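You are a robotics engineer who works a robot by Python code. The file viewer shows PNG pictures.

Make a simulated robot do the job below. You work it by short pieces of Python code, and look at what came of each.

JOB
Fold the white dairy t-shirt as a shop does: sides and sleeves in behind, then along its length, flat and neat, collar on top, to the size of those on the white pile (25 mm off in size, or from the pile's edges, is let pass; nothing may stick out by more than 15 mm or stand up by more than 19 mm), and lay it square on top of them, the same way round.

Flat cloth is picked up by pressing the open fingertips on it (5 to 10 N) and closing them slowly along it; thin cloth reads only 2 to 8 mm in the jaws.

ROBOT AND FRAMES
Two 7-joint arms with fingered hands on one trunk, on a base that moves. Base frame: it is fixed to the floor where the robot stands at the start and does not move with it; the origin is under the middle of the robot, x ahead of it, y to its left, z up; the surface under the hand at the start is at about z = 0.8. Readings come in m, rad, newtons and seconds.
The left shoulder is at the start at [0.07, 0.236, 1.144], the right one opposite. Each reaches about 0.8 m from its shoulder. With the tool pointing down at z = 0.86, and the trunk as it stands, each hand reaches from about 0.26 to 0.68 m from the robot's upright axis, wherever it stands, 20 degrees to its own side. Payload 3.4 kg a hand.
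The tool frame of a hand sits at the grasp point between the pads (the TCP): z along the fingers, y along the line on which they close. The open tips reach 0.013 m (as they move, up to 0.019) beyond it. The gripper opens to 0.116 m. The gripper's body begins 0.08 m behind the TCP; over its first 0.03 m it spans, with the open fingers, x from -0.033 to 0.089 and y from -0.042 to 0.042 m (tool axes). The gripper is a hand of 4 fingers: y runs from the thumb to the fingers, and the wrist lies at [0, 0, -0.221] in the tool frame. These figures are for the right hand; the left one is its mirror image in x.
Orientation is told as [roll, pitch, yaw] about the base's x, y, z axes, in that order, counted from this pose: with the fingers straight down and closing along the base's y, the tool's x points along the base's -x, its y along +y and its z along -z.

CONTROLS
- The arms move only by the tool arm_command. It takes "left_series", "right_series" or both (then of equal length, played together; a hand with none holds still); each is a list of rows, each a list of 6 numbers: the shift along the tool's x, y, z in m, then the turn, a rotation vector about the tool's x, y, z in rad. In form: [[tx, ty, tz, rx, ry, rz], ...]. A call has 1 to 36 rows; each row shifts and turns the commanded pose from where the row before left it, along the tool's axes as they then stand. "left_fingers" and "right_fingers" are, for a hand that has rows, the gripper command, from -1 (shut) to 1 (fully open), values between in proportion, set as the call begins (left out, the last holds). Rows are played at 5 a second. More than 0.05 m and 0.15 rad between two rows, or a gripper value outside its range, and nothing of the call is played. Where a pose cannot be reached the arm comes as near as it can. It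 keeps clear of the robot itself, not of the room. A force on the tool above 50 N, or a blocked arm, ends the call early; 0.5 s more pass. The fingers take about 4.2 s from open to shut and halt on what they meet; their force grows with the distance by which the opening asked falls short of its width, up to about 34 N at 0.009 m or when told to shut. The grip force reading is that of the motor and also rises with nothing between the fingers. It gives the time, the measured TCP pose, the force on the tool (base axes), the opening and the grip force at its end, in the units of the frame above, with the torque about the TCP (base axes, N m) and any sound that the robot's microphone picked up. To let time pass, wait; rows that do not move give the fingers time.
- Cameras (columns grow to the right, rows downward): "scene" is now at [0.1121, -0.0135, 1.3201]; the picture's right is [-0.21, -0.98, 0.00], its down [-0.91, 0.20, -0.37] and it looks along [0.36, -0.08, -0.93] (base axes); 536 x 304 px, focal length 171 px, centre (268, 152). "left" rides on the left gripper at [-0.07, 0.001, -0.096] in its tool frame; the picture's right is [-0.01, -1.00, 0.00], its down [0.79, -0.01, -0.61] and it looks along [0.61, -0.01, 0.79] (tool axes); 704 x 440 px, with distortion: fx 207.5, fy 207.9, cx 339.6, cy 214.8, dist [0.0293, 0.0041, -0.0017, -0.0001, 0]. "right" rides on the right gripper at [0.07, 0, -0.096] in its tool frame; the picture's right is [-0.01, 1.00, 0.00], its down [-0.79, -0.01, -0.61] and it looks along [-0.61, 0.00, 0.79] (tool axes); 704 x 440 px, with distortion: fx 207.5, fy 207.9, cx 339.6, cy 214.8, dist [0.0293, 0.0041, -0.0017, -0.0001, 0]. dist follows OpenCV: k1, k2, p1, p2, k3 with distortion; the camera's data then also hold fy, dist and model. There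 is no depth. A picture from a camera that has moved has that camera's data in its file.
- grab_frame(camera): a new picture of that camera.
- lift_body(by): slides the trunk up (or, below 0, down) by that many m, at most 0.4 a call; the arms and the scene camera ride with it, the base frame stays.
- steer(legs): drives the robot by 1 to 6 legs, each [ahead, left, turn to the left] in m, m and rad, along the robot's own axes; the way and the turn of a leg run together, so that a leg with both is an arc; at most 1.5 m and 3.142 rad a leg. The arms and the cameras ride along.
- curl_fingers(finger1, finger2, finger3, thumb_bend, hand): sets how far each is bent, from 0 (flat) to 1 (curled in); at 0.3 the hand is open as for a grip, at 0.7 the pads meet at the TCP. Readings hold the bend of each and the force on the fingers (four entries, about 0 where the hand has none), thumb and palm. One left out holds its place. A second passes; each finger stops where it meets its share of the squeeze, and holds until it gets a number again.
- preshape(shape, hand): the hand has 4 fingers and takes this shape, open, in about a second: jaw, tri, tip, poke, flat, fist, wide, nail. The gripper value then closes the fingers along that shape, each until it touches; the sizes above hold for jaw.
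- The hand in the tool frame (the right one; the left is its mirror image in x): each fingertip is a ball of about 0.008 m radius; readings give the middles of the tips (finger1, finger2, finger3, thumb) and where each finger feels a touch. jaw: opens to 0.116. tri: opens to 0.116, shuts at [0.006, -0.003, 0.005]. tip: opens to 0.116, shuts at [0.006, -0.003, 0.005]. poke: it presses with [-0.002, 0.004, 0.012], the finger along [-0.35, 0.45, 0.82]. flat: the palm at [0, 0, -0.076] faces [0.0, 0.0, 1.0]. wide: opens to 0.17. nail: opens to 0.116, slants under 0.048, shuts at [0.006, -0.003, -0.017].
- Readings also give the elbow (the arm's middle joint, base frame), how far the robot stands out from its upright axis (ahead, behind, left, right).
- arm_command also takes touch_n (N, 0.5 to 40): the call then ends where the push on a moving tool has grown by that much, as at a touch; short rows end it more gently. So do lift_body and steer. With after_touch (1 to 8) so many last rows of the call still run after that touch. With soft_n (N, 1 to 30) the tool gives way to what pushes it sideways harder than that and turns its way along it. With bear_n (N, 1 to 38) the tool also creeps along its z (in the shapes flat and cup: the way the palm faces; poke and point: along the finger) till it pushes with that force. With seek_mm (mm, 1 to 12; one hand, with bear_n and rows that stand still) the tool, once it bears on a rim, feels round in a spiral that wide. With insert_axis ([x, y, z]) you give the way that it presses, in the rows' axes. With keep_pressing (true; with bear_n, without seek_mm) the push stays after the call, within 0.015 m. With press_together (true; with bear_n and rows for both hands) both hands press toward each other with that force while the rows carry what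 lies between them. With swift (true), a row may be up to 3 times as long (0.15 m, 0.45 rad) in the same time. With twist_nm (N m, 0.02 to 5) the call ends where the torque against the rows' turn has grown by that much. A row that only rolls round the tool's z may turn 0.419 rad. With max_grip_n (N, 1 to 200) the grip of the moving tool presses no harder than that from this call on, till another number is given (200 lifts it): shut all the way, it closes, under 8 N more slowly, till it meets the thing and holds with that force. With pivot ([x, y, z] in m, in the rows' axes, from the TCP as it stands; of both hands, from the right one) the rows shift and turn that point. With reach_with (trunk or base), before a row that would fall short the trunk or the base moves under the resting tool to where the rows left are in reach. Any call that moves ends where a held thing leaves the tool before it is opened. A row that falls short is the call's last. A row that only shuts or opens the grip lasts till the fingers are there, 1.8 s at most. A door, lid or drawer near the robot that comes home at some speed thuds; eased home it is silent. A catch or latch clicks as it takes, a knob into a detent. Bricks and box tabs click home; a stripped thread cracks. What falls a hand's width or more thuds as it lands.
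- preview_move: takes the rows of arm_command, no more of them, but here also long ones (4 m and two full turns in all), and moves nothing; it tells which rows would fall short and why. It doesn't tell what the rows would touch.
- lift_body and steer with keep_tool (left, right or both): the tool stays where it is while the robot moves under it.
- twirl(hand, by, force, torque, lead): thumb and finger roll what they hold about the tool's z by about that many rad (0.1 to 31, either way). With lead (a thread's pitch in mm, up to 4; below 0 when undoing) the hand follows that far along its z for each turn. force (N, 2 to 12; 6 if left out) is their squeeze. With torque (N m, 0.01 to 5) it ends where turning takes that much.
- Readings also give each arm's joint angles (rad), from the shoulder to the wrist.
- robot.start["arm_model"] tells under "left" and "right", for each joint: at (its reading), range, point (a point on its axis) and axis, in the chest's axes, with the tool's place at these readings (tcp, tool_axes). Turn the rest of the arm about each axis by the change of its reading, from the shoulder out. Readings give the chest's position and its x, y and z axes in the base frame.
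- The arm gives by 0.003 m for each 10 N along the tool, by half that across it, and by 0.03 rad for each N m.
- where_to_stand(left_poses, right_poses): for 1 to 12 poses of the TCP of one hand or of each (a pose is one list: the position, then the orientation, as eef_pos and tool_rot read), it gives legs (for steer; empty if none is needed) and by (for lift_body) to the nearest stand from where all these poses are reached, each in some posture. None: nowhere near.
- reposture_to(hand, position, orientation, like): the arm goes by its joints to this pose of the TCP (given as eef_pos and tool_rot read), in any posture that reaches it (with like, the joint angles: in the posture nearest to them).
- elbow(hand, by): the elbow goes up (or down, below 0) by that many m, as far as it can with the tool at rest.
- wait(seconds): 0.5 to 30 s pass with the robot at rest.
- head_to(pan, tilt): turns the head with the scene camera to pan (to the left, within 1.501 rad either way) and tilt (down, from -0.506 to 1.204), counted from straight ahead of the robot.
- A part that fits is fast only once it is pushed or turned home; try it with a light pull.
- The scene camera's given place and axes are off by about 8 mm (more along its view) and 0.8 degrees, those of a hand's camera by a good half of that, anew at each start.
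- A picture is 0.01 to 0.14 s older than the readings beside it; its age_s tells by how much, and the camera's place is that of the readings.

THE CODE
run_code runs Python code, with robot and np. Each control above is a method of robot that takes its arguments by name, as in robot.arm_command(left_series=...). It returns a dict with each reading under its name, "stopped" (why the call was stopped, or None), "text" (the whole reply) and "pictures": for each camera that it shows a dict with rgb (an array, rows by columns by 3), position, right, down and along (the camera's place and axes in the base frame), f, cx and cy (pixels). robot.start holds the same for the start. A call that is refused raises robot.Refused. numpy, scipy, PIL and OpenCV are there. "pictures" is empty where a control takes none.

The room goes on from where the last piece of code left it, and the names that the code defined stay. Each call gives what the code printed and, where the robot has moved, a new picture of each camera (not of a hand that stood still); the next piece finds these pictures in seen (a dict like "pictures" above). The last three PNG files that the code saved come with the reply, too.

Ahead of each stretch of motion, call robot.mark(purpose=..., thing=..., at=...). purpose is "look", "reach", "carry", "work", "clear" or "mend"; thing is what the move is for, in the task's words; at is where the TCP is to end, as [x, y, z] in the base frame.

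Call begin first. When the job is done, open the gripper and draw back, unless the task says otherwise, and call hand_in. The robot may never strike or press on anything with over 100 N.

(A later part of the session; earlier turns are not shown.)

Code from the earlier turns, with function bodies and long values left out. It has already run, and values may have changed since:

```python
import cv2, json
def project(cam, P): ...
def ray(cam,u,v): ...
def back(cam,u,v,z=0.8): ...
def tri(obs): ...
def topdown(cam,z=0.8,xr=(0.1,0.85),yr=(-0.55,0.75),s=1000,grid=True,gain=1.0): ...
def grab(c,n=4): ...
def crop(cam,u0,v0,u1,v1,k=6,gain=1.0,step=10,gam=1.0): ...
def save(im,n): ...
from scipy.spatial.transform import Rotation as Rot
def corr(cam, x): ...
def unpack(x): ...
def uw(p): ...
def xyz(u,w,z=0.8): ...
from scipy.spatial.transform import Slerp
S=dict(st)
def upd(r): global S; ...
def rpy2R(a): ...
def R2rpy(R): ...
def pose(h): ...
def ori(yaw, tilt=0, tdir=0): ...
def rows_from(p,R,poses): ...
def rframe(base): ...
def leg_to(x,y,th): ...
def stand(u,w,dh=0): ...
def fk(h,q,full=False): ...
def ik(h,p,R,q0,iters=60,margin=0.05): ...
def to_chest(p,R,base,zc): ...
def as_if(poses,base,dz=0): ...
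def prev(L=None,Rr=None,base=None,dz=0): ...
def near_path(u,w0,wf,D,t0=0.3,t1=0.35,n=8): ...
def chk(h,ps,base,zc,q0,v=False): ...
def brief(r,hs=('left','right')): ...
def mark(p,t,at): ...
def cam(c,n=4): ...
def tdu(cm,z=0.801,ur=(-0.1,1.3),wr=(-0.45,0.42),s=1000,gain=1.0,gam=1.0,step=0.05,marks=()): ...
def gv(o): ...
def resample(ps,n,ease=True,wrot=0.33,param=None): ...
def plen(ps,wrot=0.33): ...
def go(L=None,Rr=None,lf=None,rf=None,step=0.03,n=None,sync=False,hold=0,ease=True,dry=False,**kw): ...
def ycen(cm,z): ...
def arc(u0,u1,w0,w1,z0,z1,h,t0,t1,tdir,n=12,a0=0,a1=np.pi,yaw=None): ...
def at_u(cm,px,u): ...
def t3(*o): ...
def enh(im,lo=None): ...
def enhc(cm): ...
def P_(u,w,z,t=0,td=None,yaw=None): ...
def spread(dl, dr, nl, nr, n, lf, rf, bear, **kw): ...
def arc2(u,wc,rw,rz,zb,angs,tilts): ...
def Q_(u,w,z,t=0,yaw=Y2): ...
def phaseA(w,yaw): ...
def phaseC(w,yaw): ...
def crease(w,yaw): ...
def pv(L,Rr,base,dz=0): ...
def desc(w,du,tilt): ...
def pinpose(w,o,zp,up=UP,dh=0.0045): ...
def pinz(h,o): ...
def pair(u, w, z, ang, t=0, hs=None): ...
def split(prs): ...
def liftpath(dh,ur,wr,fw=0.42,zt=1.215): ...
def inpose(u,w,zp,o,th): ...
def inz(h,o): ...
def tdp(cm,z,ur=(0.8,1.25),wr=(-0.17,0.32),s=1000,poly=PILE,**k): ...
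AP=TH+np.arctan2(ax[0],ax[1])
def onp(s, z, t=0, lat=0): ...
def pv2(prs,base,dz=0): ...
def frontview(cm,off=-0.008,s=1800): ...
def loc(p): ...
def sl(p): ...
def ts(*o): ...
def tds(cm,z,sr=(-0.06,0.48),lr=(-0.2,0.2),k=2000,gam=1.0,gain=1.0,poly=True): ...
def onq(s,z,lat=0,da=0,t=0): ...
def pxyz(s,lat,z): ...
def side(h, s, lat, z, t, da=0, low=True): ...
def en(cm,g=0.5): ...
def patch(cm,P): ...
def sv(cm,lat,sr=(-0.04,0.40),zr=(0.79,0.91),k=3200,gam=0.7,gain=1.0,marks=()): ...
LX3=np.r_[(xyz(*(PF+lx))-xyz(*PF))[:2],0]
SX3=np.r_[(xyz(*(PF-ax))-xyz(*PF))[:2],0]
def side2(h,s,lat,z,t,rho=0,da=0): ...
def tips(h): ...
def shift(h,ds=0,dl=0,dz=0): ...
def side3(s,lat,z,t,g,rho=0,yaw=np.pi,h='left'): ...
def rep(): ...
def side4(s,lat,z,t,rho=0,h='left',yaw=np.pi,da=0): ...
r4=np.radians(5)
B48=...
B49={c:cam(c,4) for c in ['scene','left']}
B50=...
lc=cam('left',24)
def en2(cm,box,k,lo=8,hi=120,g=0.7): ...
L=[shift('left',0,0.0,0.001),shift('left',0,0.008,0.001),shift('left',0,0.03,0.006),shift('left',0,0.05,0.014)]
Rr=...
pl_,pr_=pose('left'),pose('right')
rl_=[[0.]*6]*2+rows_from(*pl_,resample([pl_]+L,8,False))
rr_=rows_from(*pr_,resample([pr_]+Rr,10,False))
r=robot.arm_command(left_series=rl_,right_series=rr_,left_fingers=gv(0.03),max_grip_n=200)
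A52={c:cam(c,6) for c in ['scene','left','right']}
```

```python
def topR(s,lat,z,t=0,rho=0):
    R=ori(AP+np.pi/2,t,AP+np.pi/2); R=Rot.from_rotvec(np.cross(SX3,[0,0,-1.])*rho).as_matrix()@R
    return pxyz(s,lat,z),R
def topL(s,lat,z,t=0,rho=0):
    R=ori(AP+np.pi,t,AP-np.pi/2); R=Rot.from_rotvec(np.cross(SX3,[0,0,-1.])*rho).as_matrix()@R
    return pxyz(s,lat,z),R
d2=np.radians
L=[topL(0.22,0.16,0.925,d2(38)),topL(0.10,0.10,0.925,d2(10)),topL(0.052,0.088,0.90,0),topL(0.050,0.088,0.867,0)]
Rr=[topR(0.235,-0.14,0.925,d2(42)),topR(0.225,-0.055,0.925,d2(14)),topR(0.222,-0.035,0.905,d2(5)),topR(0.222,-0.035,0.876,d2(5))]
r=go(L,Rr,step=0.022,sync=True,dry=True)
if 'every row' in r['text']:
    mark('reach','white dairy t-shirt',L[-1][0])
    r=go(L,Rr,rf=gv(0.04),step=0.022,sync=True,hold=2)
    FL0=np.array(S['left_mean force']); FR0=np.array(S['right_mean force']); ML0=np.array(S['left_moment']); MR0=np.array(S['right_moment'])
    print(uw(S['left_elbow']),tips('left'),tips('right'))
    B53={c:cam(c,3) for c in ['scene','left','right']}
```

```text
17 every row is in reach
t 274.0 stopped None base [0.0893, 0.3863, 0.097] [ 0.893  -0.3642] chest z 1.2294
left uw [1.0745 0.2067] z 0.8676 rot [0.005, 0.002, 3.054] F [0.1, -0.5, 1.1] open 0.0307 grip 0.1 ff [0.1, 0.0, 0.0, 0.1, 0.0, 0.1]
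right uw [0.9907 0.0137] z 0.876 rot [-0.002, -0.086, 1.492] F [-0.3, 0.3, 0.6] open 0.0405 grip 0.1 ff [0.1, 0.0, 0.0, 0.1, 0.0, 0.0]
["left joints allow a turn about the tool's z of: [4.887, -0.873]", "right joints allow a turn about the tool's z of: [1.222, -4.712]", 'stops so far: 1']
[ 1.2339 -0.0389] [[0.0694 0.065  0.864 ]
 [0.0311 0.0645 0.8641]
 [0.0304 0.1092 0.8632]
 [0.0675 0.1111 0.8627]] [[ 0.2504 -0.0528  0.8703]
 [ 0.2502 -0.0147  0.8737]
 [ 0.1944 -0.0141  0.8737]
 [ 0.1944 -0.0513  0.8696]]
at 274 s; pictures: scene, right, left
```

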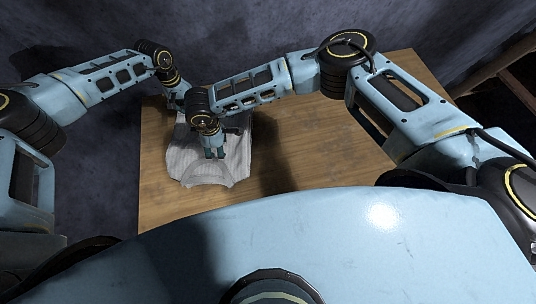

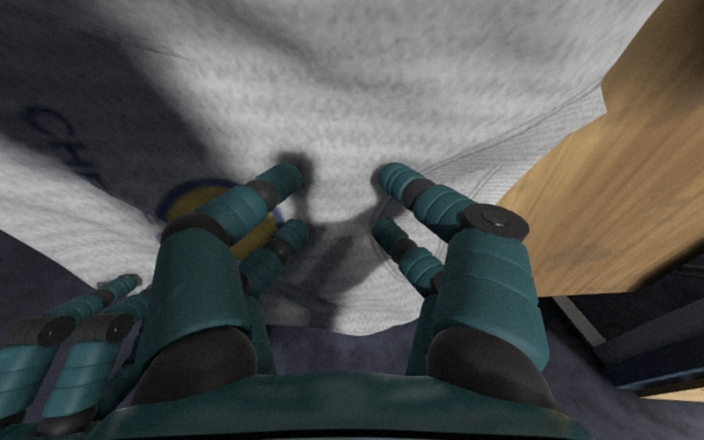

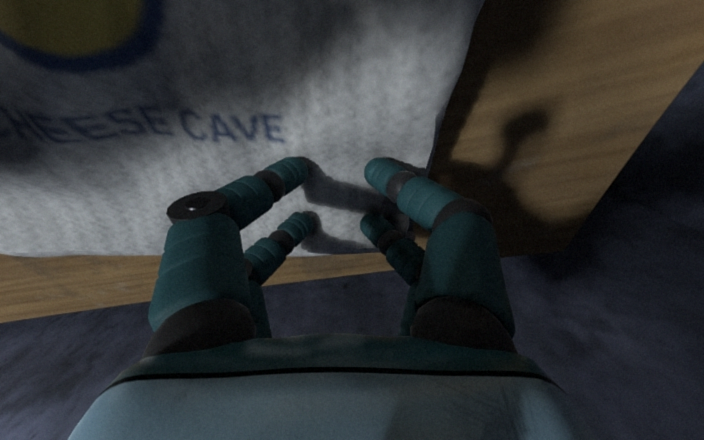

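```python
pl_=pose('left'); tgt=shift('left',-0.014,0.002,0)
rl_=[[0.]*6]*5+rows_from(*pl_,resample([pl_,tgt],4,False))+[[0.]*6]*2
mark('work','white dairy t-shirt',tgt[0])
r=robot.arm_command(left_series=rl_,right_series=[[0.]*6]*len(rl_),bear_n=6); brief(r); rep(); print(tips('left'),tips('right'))
B54={c:cam(c,4) for c in ['scene','left','right']}
save(np.vstack([en(B53['left'],0.6)[:300],en(B54['left'],0.6)[:300]]),'c1.png')
save(np.vstack([en(B53['right'],0.7)[:380],en(B54['right'],0.7)[:380]]),'c2.png')
```

```text
t 276.9 stopped None base [0.0893, 0.3863, 0.097] [ 0.893  -0.3642] chest z 1.2294
left uw [1.0736 0.2197] z 0.862 rot [0.003, 0.0, 3.06] F [-3.4, -1.2, 5.5] open 0.029 grip 0.2 ff [0.0, 0.1, 0.0, 0.1, 0.1, 0.1]
right uw [0.9913 0.0134] z 0.8619 rot [-0.003, -0.086, 1.492] F [-0.2, 0.1, 2.5] open 0.0405 grip 0.1 ff [0.1, 0.1, 0.0, 0.0, 0.0, 0.0]
dF L [-3.6 -0.4  3.7] dM [ 0.12 -0.08  0.03] | dF R [-0.5 -0.8  1.9] dM [ 0.08 -0.05  0.01]
[[0.0564 0.0666 0.8584]
 [0.0181 0.0663 0.8584]
 [0.018  0.1117 0.8568]
 [0.0562 0.1121 0.8568]] [[ 0.2508 -0.0522  0.8562]
 [ 0.2506 -0.0142  0.8595]
 [ 0.1948 -0.0135  0.8597]
 [ 0.1947 -0.0519  0.8554]]
at 277 s; pictures: scene, right, left, c1.png, c2.png
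```

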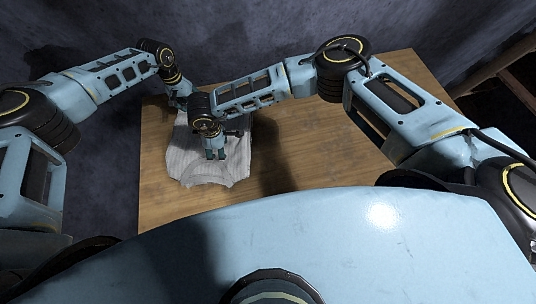

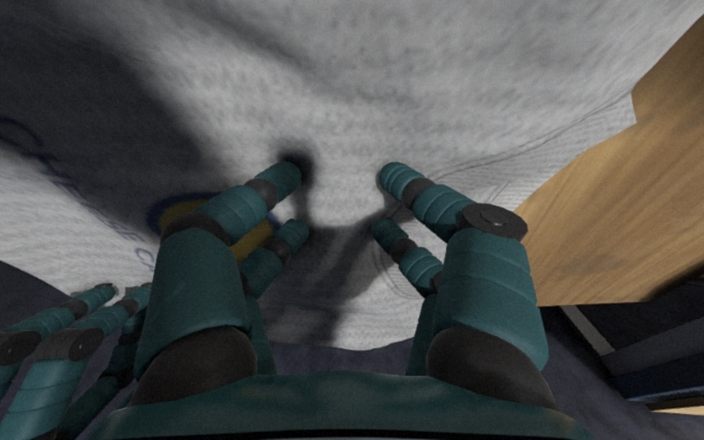

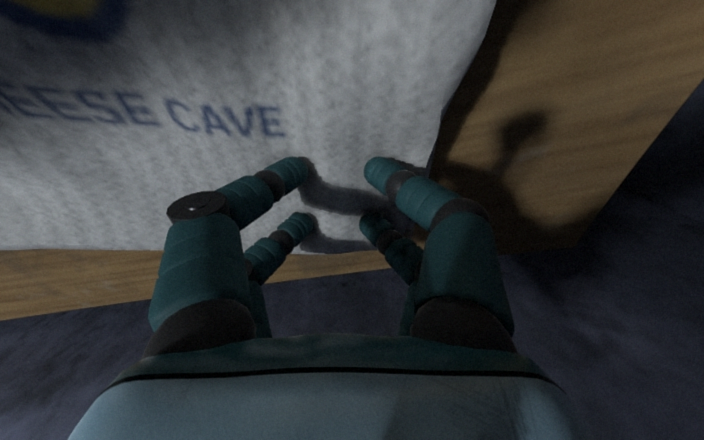

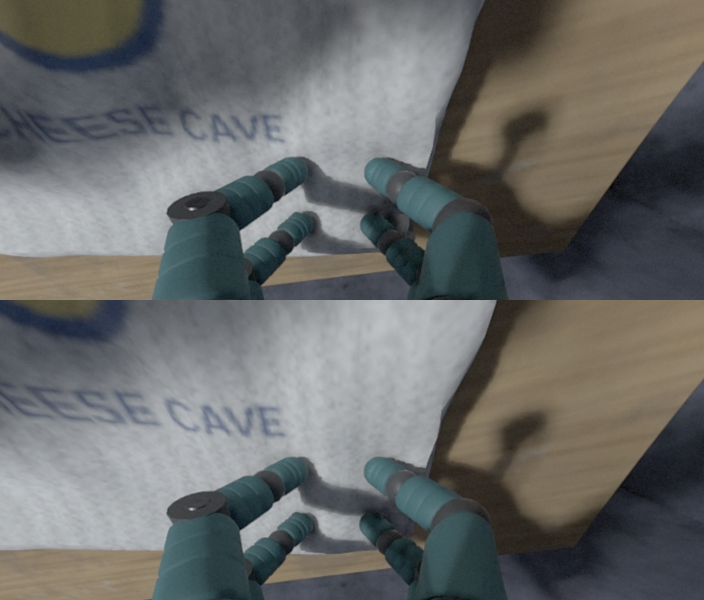

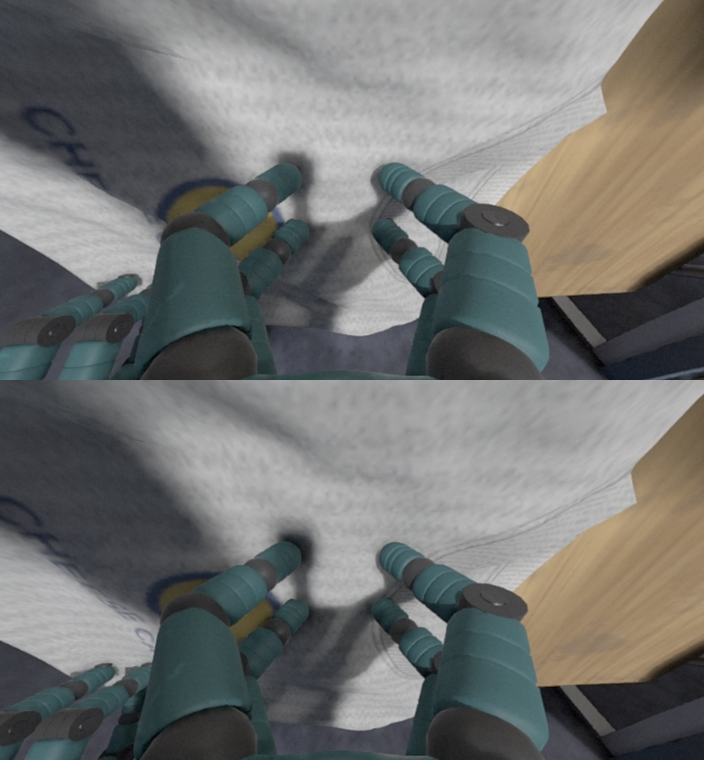

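```python
def hop(h,tgt,zc=0.90,drift=0.004):
    p,R=pose(h); sg=1 if h=='left' else -1; q,Rq=tgt
    Rm=Slerp([0,1],Rot.from_matrix([R,Rq]))([0.1,0.5,0.9]).as_matrix()
    a=p.copy(); a[2]=max(p[2],zc-0.014); a[:2]+=0.04*(q-p)[:2]
    m=(p+q)/2+sg*drift*0.5*LX3; m[2]=zc+0.004
    b=q+sg*drift*LX3; b[2]=zc-0.010; b[:2]-=0.04*(q-p)[:2]
    return [(a,Rm[0]),(m,Rm[1]),(b,Rm[2]),(q,Rq)]
def press(tl,tr,F=11,nb=5,lf=None,rf=None,zc=0.90,drift=0.004,step=0.02):
    L=hop('left',tl,zc,drift) if tl is not None else None; Rr=hop('right',tr,zc,drift) if tr is not None else None
    kw={k:v for k,v in (('left_series',L),('right_series',Rr)) if v is not None}
    paths={h:[pose(h)]+ps for h,ps in (('left',L),('right',Rr)) if ps is not None}
    n=max(7,int(np.ceil(max(plen(p) for p in paths.values())/step)))
    rows={h+'_series':rows_from(*pose(h),resample(p,n,False)) for h,p in paths.items()}
    t=robot.preview_move(**rows)['text']
    if 'every row' not in t: print(t); return False
    mark('work','white dairy t-shirt',(tl if tl is not None else tr)[0])
    if lf is not None: rows['left_fingers']=lf
    if rf is not None: rows['right_fingers']=rf
    r=robot.arm_command(**rows); upd(r)
    if r['stopped']: print(r['stopped']); return False
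    r=robot.arm_command(**{h+'_series':[[0.]*6]*nb for h in paths},bear_n=F); upd(r)
    print('t',r['t'],r['stopped'],[(h,list(map(float,sl(pose(h)[0]))),S[h+'_wrist_force'],S[h+'_opening']) for h in paths])
    return r['stopped'] is None
ok=press(topL(0.028,0.105,0.867,d2(2)),topR(0.030,-0.110,0.867,d2(3)),rf=gv(0.024))
B55={c:cam(c,4) for c in ['scene','left','right']}
save(tds(B55['scene'],0.86,sr=(-0.04,0.40),lr=(-0.22,0.25),k=2200,gam=1.0),'c3.png')
print(tips('left'),tips('right'))
```

```text
t 282.4 None [('left', [0.0273, 0.1058, 0.8607], [0.7, -0.2, 6.1], 0.0296), ('right', [0.03, -0.1099, 0.8615], [-0.7, -0.4, 9.1], 0.0244)]
[[0.0461 0.0828 0.8559]
 [0.0081 0.083  0.8566]
 [0.0082 0.1283 0.8549]
 [0.0454 0.1285 0.8553]] [[ 0.0503 -0.1286  0.8558]
 [ 0.0504 -0.0908  0.858 ]
 [ 0.0098 -0.0914  0.8576]
 [ 0.0094 -0.1281  0.8564]]
at 284 s; pictures: scene, right, left, c3.png
```

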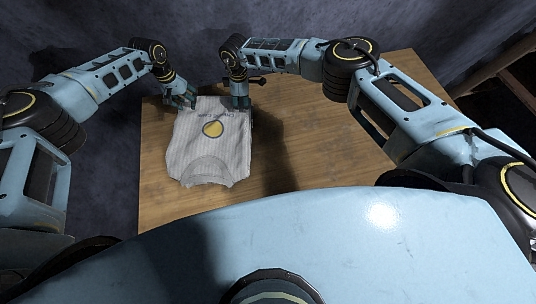

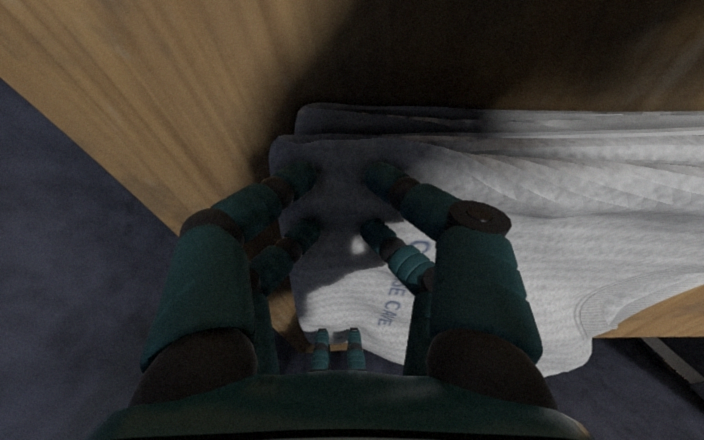

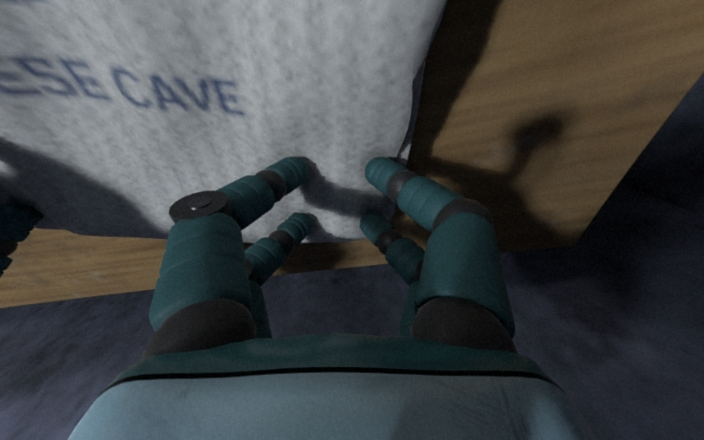

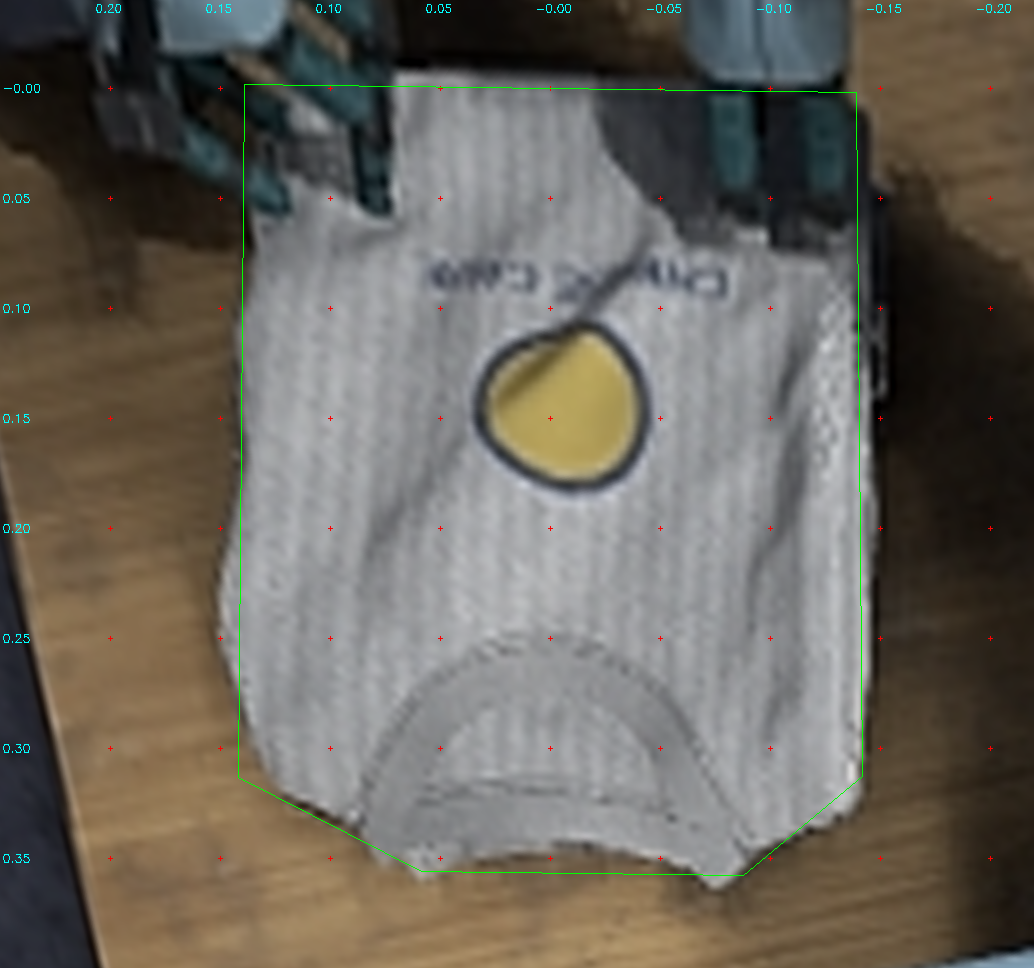

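```python
ok=press(topL(0.104,0.101,0.867,d2(3)),topR(0.108,-0.109,0.868,d2(4)),F=12,nb=6,zc=0.902)
B56={c:cam(c,3) for c in ['scene','left','right']}
if ok: ok=press(topL(0.180,0.100,0.868,d2(4)),topR(0.186,-0.109,0.868,d2(4)),F=12,nb=6,zc=0.905,drift=0.006)
B57={c:cam(c,4) for c in ['scene','left','right']}
save(tds(B57['scene'],0.86,sr=(-0.04,0.40),lr=(-0.22,0.25),k=2200,gam=1.0),'c3.png')
save(np.vstack([en(B56['left'],0.6)[:340],en(B57['left'],0.6)[:340]]),'c1.png')
save(np.vstack([en(B56['right'],0.7)[:380],en(B57['right'],0.7)[:380]]),'c2.png')
print(tips('left'),tips('right'))
```

```text
t 288.0 None [('left', [0.1042, 0.1, 0.8609], [0.4, 0.4, 10.2], 0.0307), ('right', [0.1082, -0.1089, 0.862], [-0.6, -0.1, 10.2], 0.0244)]
t 293.0 None [('left', [0.1798, 0.0997, 0.8619], [1.5, 2.1, 10.9], 0.0309), ('right', [0.1857, -0.1083, 0.8621], [-0.3, -0.1, 10.7], 0.0252)]
[[0.1985 0.0764 0.8579]
 [0.1605 0.0765 0.8595]
 [0.1608 0.122  0.8555]
 [0.1991 0.1217 0.8562]] [[ 0.2059 -0.1266  0.8555]
 [ 0.2058 -0.0891  0.8596]
 [ 0.1661 -0.0894  0.8591]
 [ 0.165  -0.1258  0.8565]]
at 293 s; pictures: scene, right, left, c3.png, c1.png, c2.png
```

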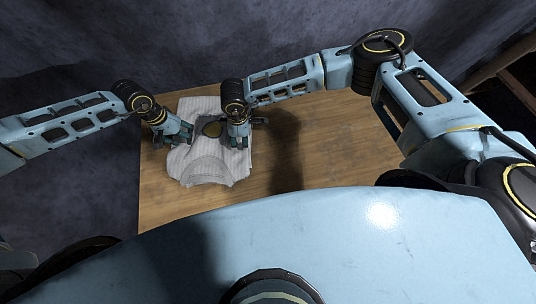

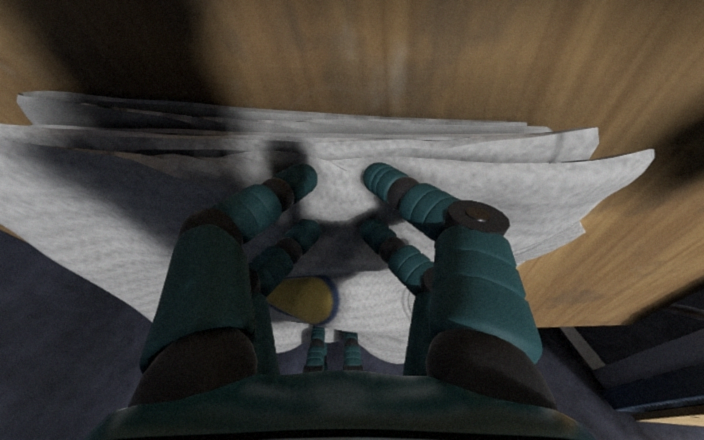

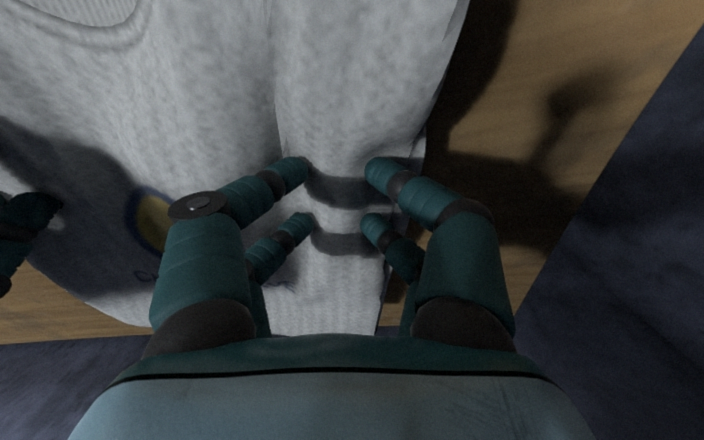

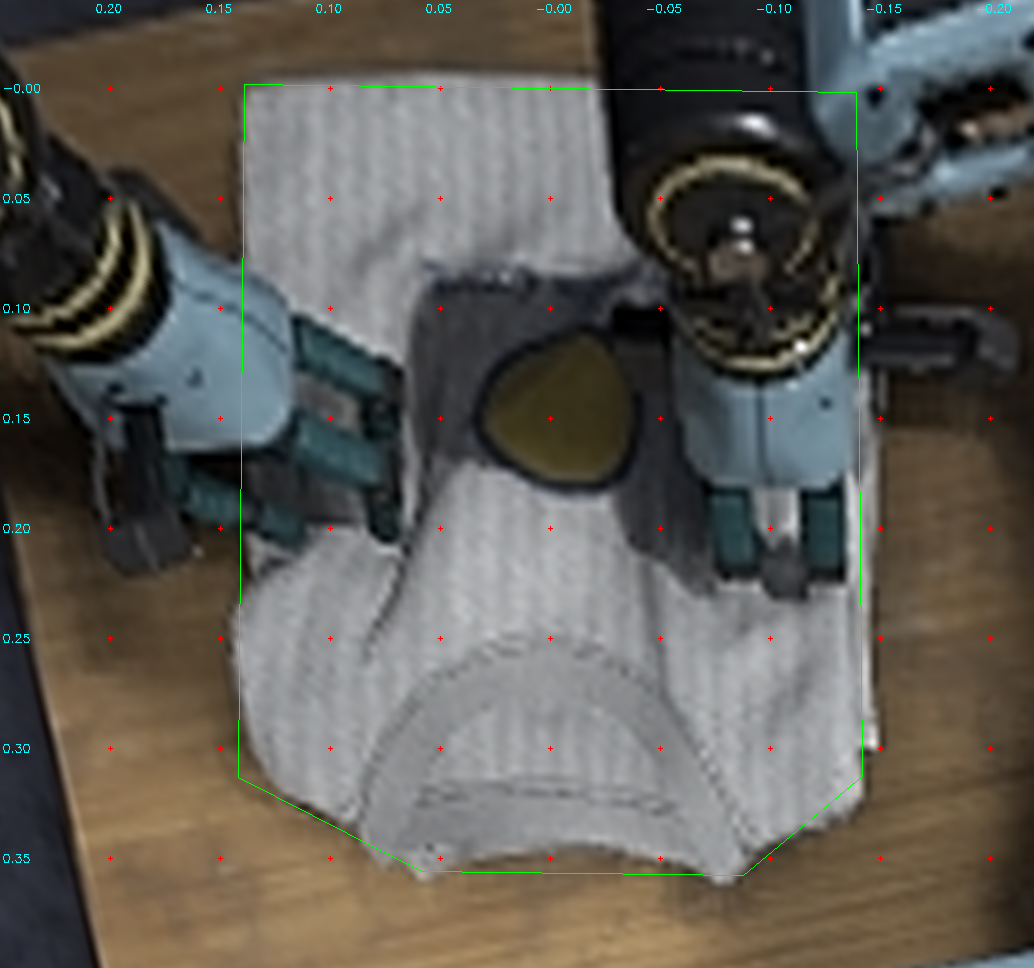

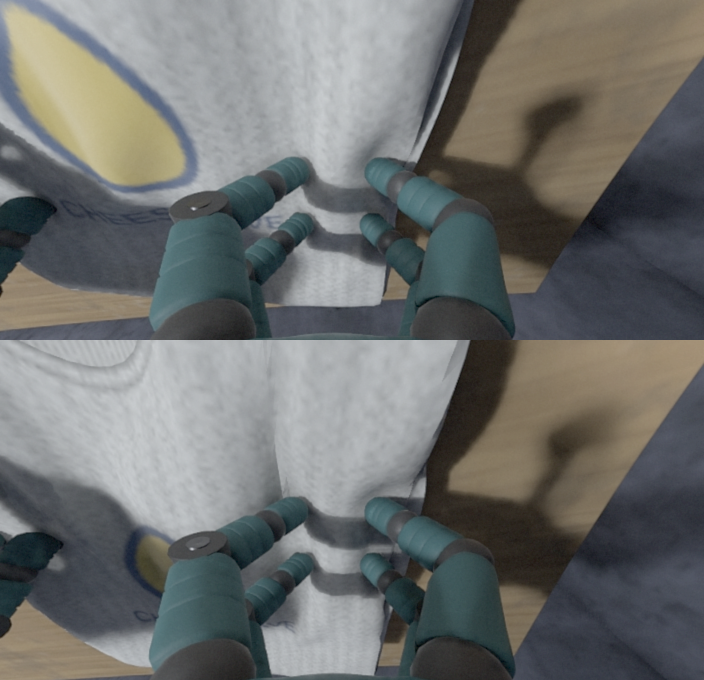

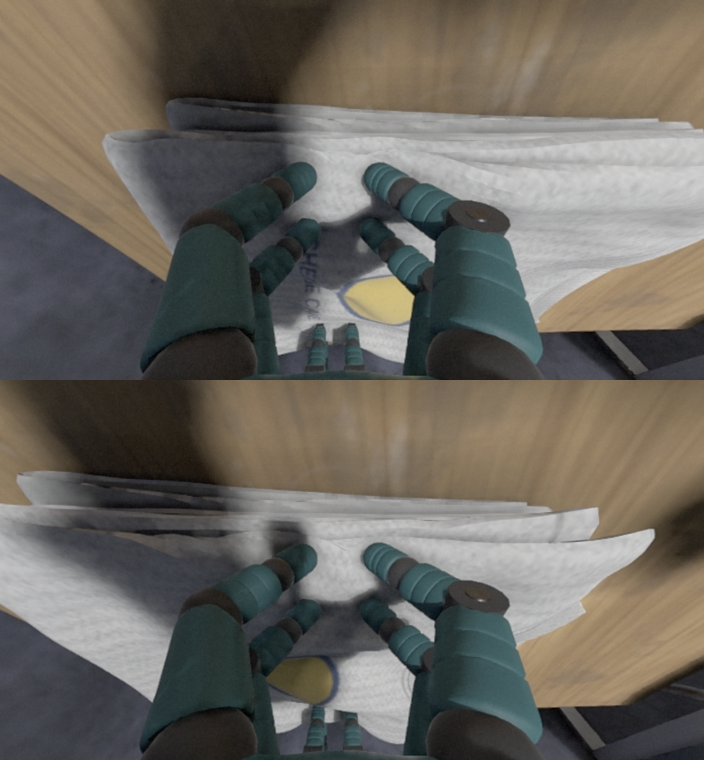

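```python
print(uw(S['left_elbow']))
ok=press(topL(0.256,0.098,0.868,d2(3)),topR(0.266,-0.109,0.867,d2(3)),F=12,nb=6,zc=0.905,drift=0.008)
print(uw(S['left_elbow']))
B58={c:cam(c,4) for c in ['scene','left','right']}
save(tds(B58['scene'],0.855,sr=(-0.04,0.40),lr=(-0.22,0.25),k=2200,gam=1.0),'c3.png')
save(cv2.resize(en(B58['left'],0.65)[:340],None,fx=2,fy=2,interpolation=cv2.INTER_CUBIC),'c1.png')
save(cv2.resize(en(B58['right'],0.8)[60:380],None,fx=2,fy=2,interpolation=cv2.INTER_CUBIC),'c2.png')
print(tips('left'),tips('right'))
```

```text
[ 1.3344 -0.1114]
t 296.9 None [('left', [0.2565, 0.0973, 0.8616], [1.2, 0.3, 9.7], 0.0296), ('right', [0.2662, -0.1092, 0.8607], [0.6, -1.6, 12.7], 0.0229)]
[ 1.3672 -0.1577]
[[0.2752 0.0741 0.8573]
 [0.2373 0.0739 0.8576]
 [0.2377 0.1206 0.8562]
 [0.2749 0.1201 0.8559]] [[ 0.2852 -0.1285  0.8558]
 [ 0.2857 -0.0902  0.8571]
 [ 0.2465 -0.09    0.8568]
 [ 0.2472 -0.1271  0.8548]]
at 297 s; pictures: scene, right, left, c3.png, c1.png, c2.png
```

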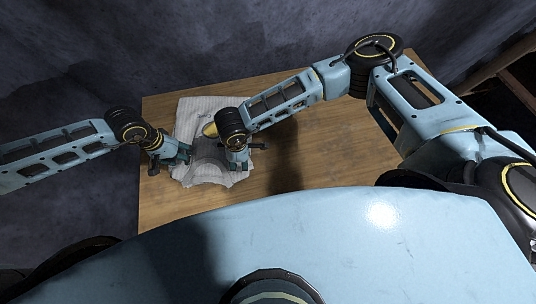

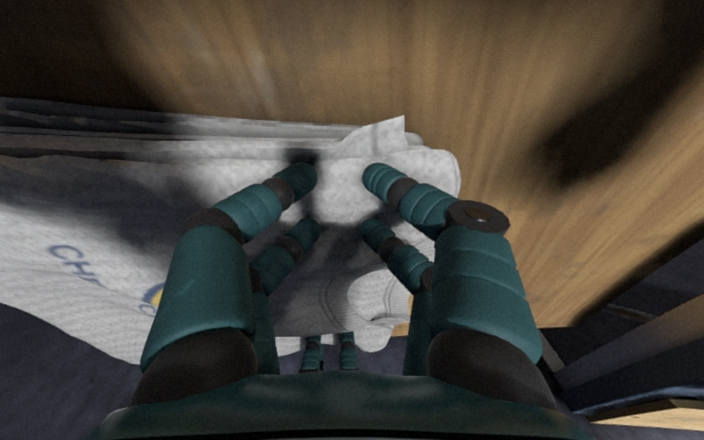

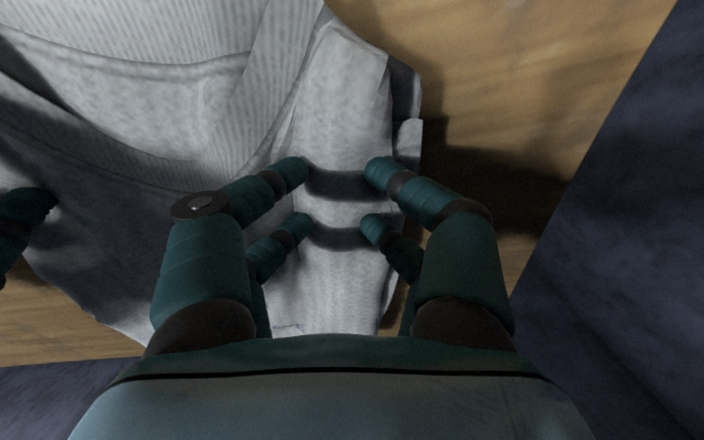

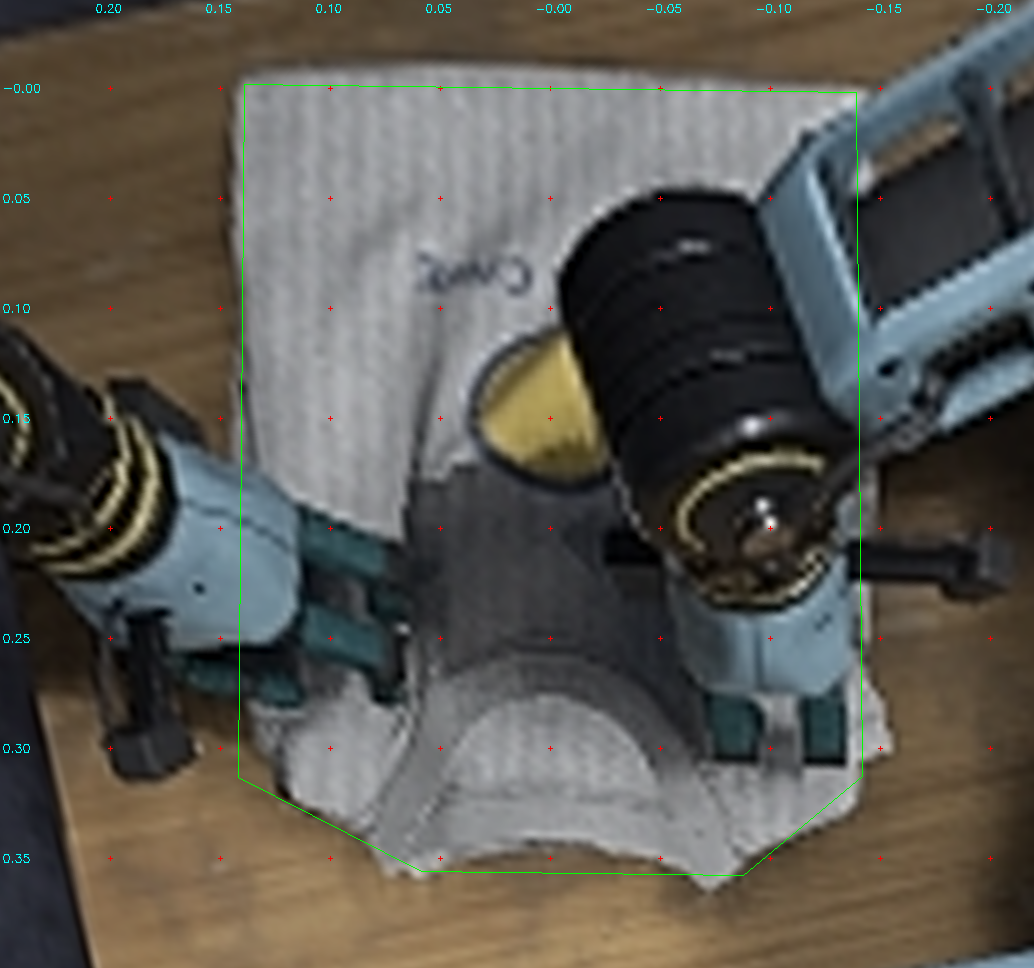

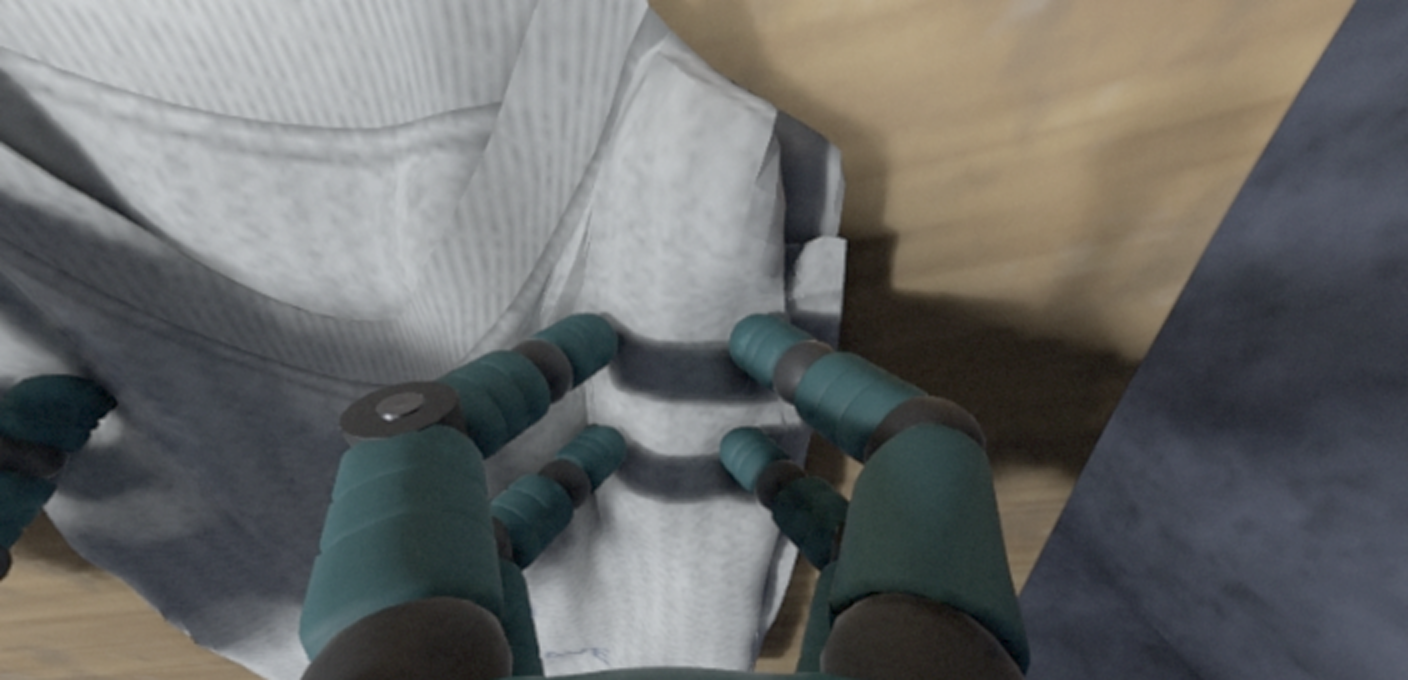

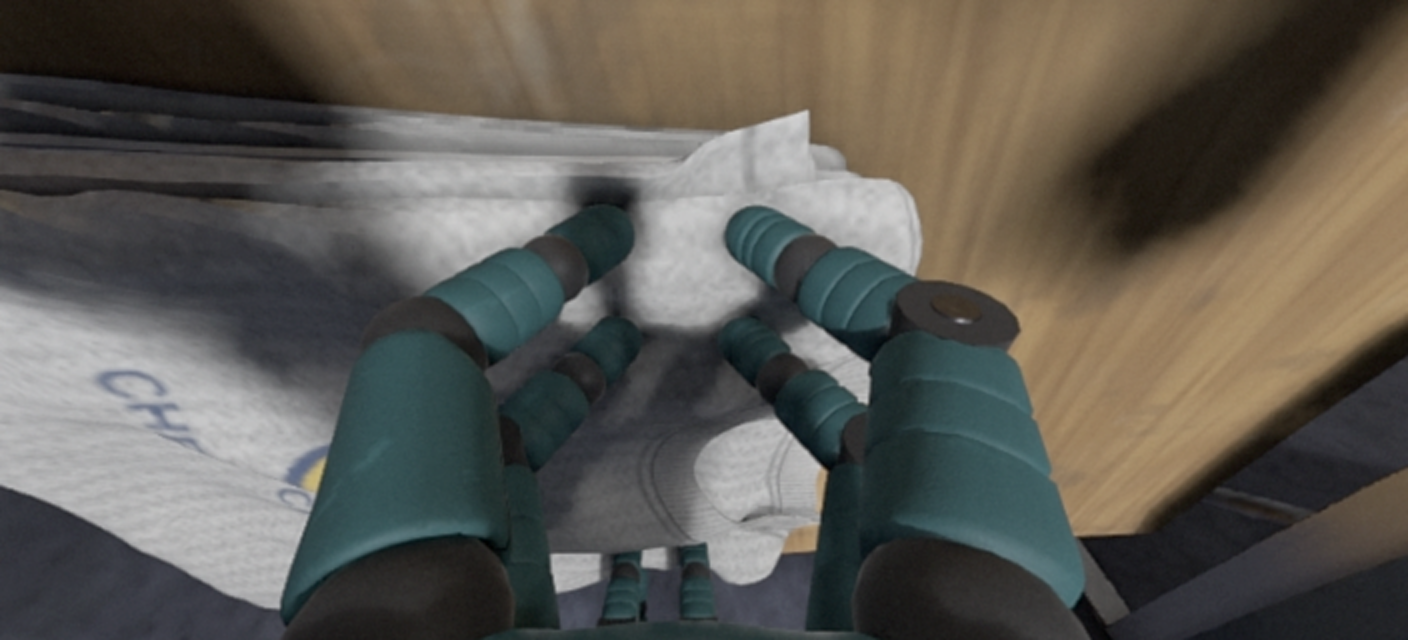

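```python
L=[shift('left',0,0,0.03),topL(0.25,0.135,0.93,d2(15))]
Rr=[shift('right',0,0,0.028),topR(0.255,-0.14,0.915,d2(22)),side2('right',0.245,-0.195,0.866,d2(52))]
r=go(L,Rr,n=11,dry=True)
if 'every row' in r['text']:
    mark('reach','white dairy t-shirt',Rr[-1][0])
    r=go(L,Rr,n=11,rf=gv(0.07)) if False else None
    # lift first, open the right fingers once they are clear
    r=go(L[:1],Rr[:1],n=2,ease=False)
    r=go(L[1:],Rr[1:],n=9,rf=gv(0.07),hold=1)
    A59={c:cam(c,8) for c in ['scene','left','right']}
    save(tds(A59['scene'],0.855,sr=(-0.04,0.40),lr=(-0.22,0.25),k=2200,gam=1.0),'c3.png')
    save(np.vstack([sv(A59['right'],-0.138),sv(A59['right'],0.0),sv(A59['right'],0.1)]),'c2.png')
    save(cv2.resize(en(A59['left'],0.65)[:360],None,fx=2,fy=2,interpolation=cv2.INTER_CUBIC),'c1.png')
    print(sl(A59['right']['position']))
```

```text
11 every row is in reach
t 298.0 stopped None base [0.0893, 0.3863, 0.097] [ 0.893  -0.3642] chest z 1.2293
left uw [1.1265 0.0067] z 0.888 rot [0.061, -0.005, 3.058] F [0.2, -0.9, 0.0] open 0.0296 grip 0.1 ff [0.1, 0.0, 0.1, 0.0, 0.0, 0.0]
right uw [ 0.9258 -0.0443] z 0.8853 rot [0.002, -0.059, 1.489] F [-0.3, 0.3, 0.1] open 0.0235 grip 0.1 ff [0.1, 0.0, 0.1, 0.0, 0.0, 0.0]
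["left joints allow a turn about the tool's z of: [5.411, -0.524]", "right joints allow a turn about the tool's z of: [1.571, -4.887]", 'stops so far: 1']
t 300.3 stopped None base [0.0893, 0.3863, 0.097] [ 0.893  -0.3642] chest z 1.229
left uw [1.1602 0.0199] z 0.9299 rot [0.26, -0.002, 3.058] F [0.9, -0.9, 0.1] open 0.0294 grip 0.1 ff [0.0, 0.0, 0.0, 0.0, 0.0, 0.0]
right uw [ 0.8443 -0.0396] z 0.8835 rot [0.002, -0.906, 1.485] F [-2.1, 0.2, 1.4] open 0.0701 grip 0.0 ff [0.0, 0.0, 0.0, 0.0, 0.0, 0.0]
["left joints allow a turn about the tool's z of: [4.887, -0.873]", "right joints allow a turn about the tool's z of: [1.92, -5.236]", 'stops so far: 1']
[ 0.2444 -0.3028  0.8873]
at 300 s; pictures: scene, right, left, c3.png, c2.png, c1.png
```

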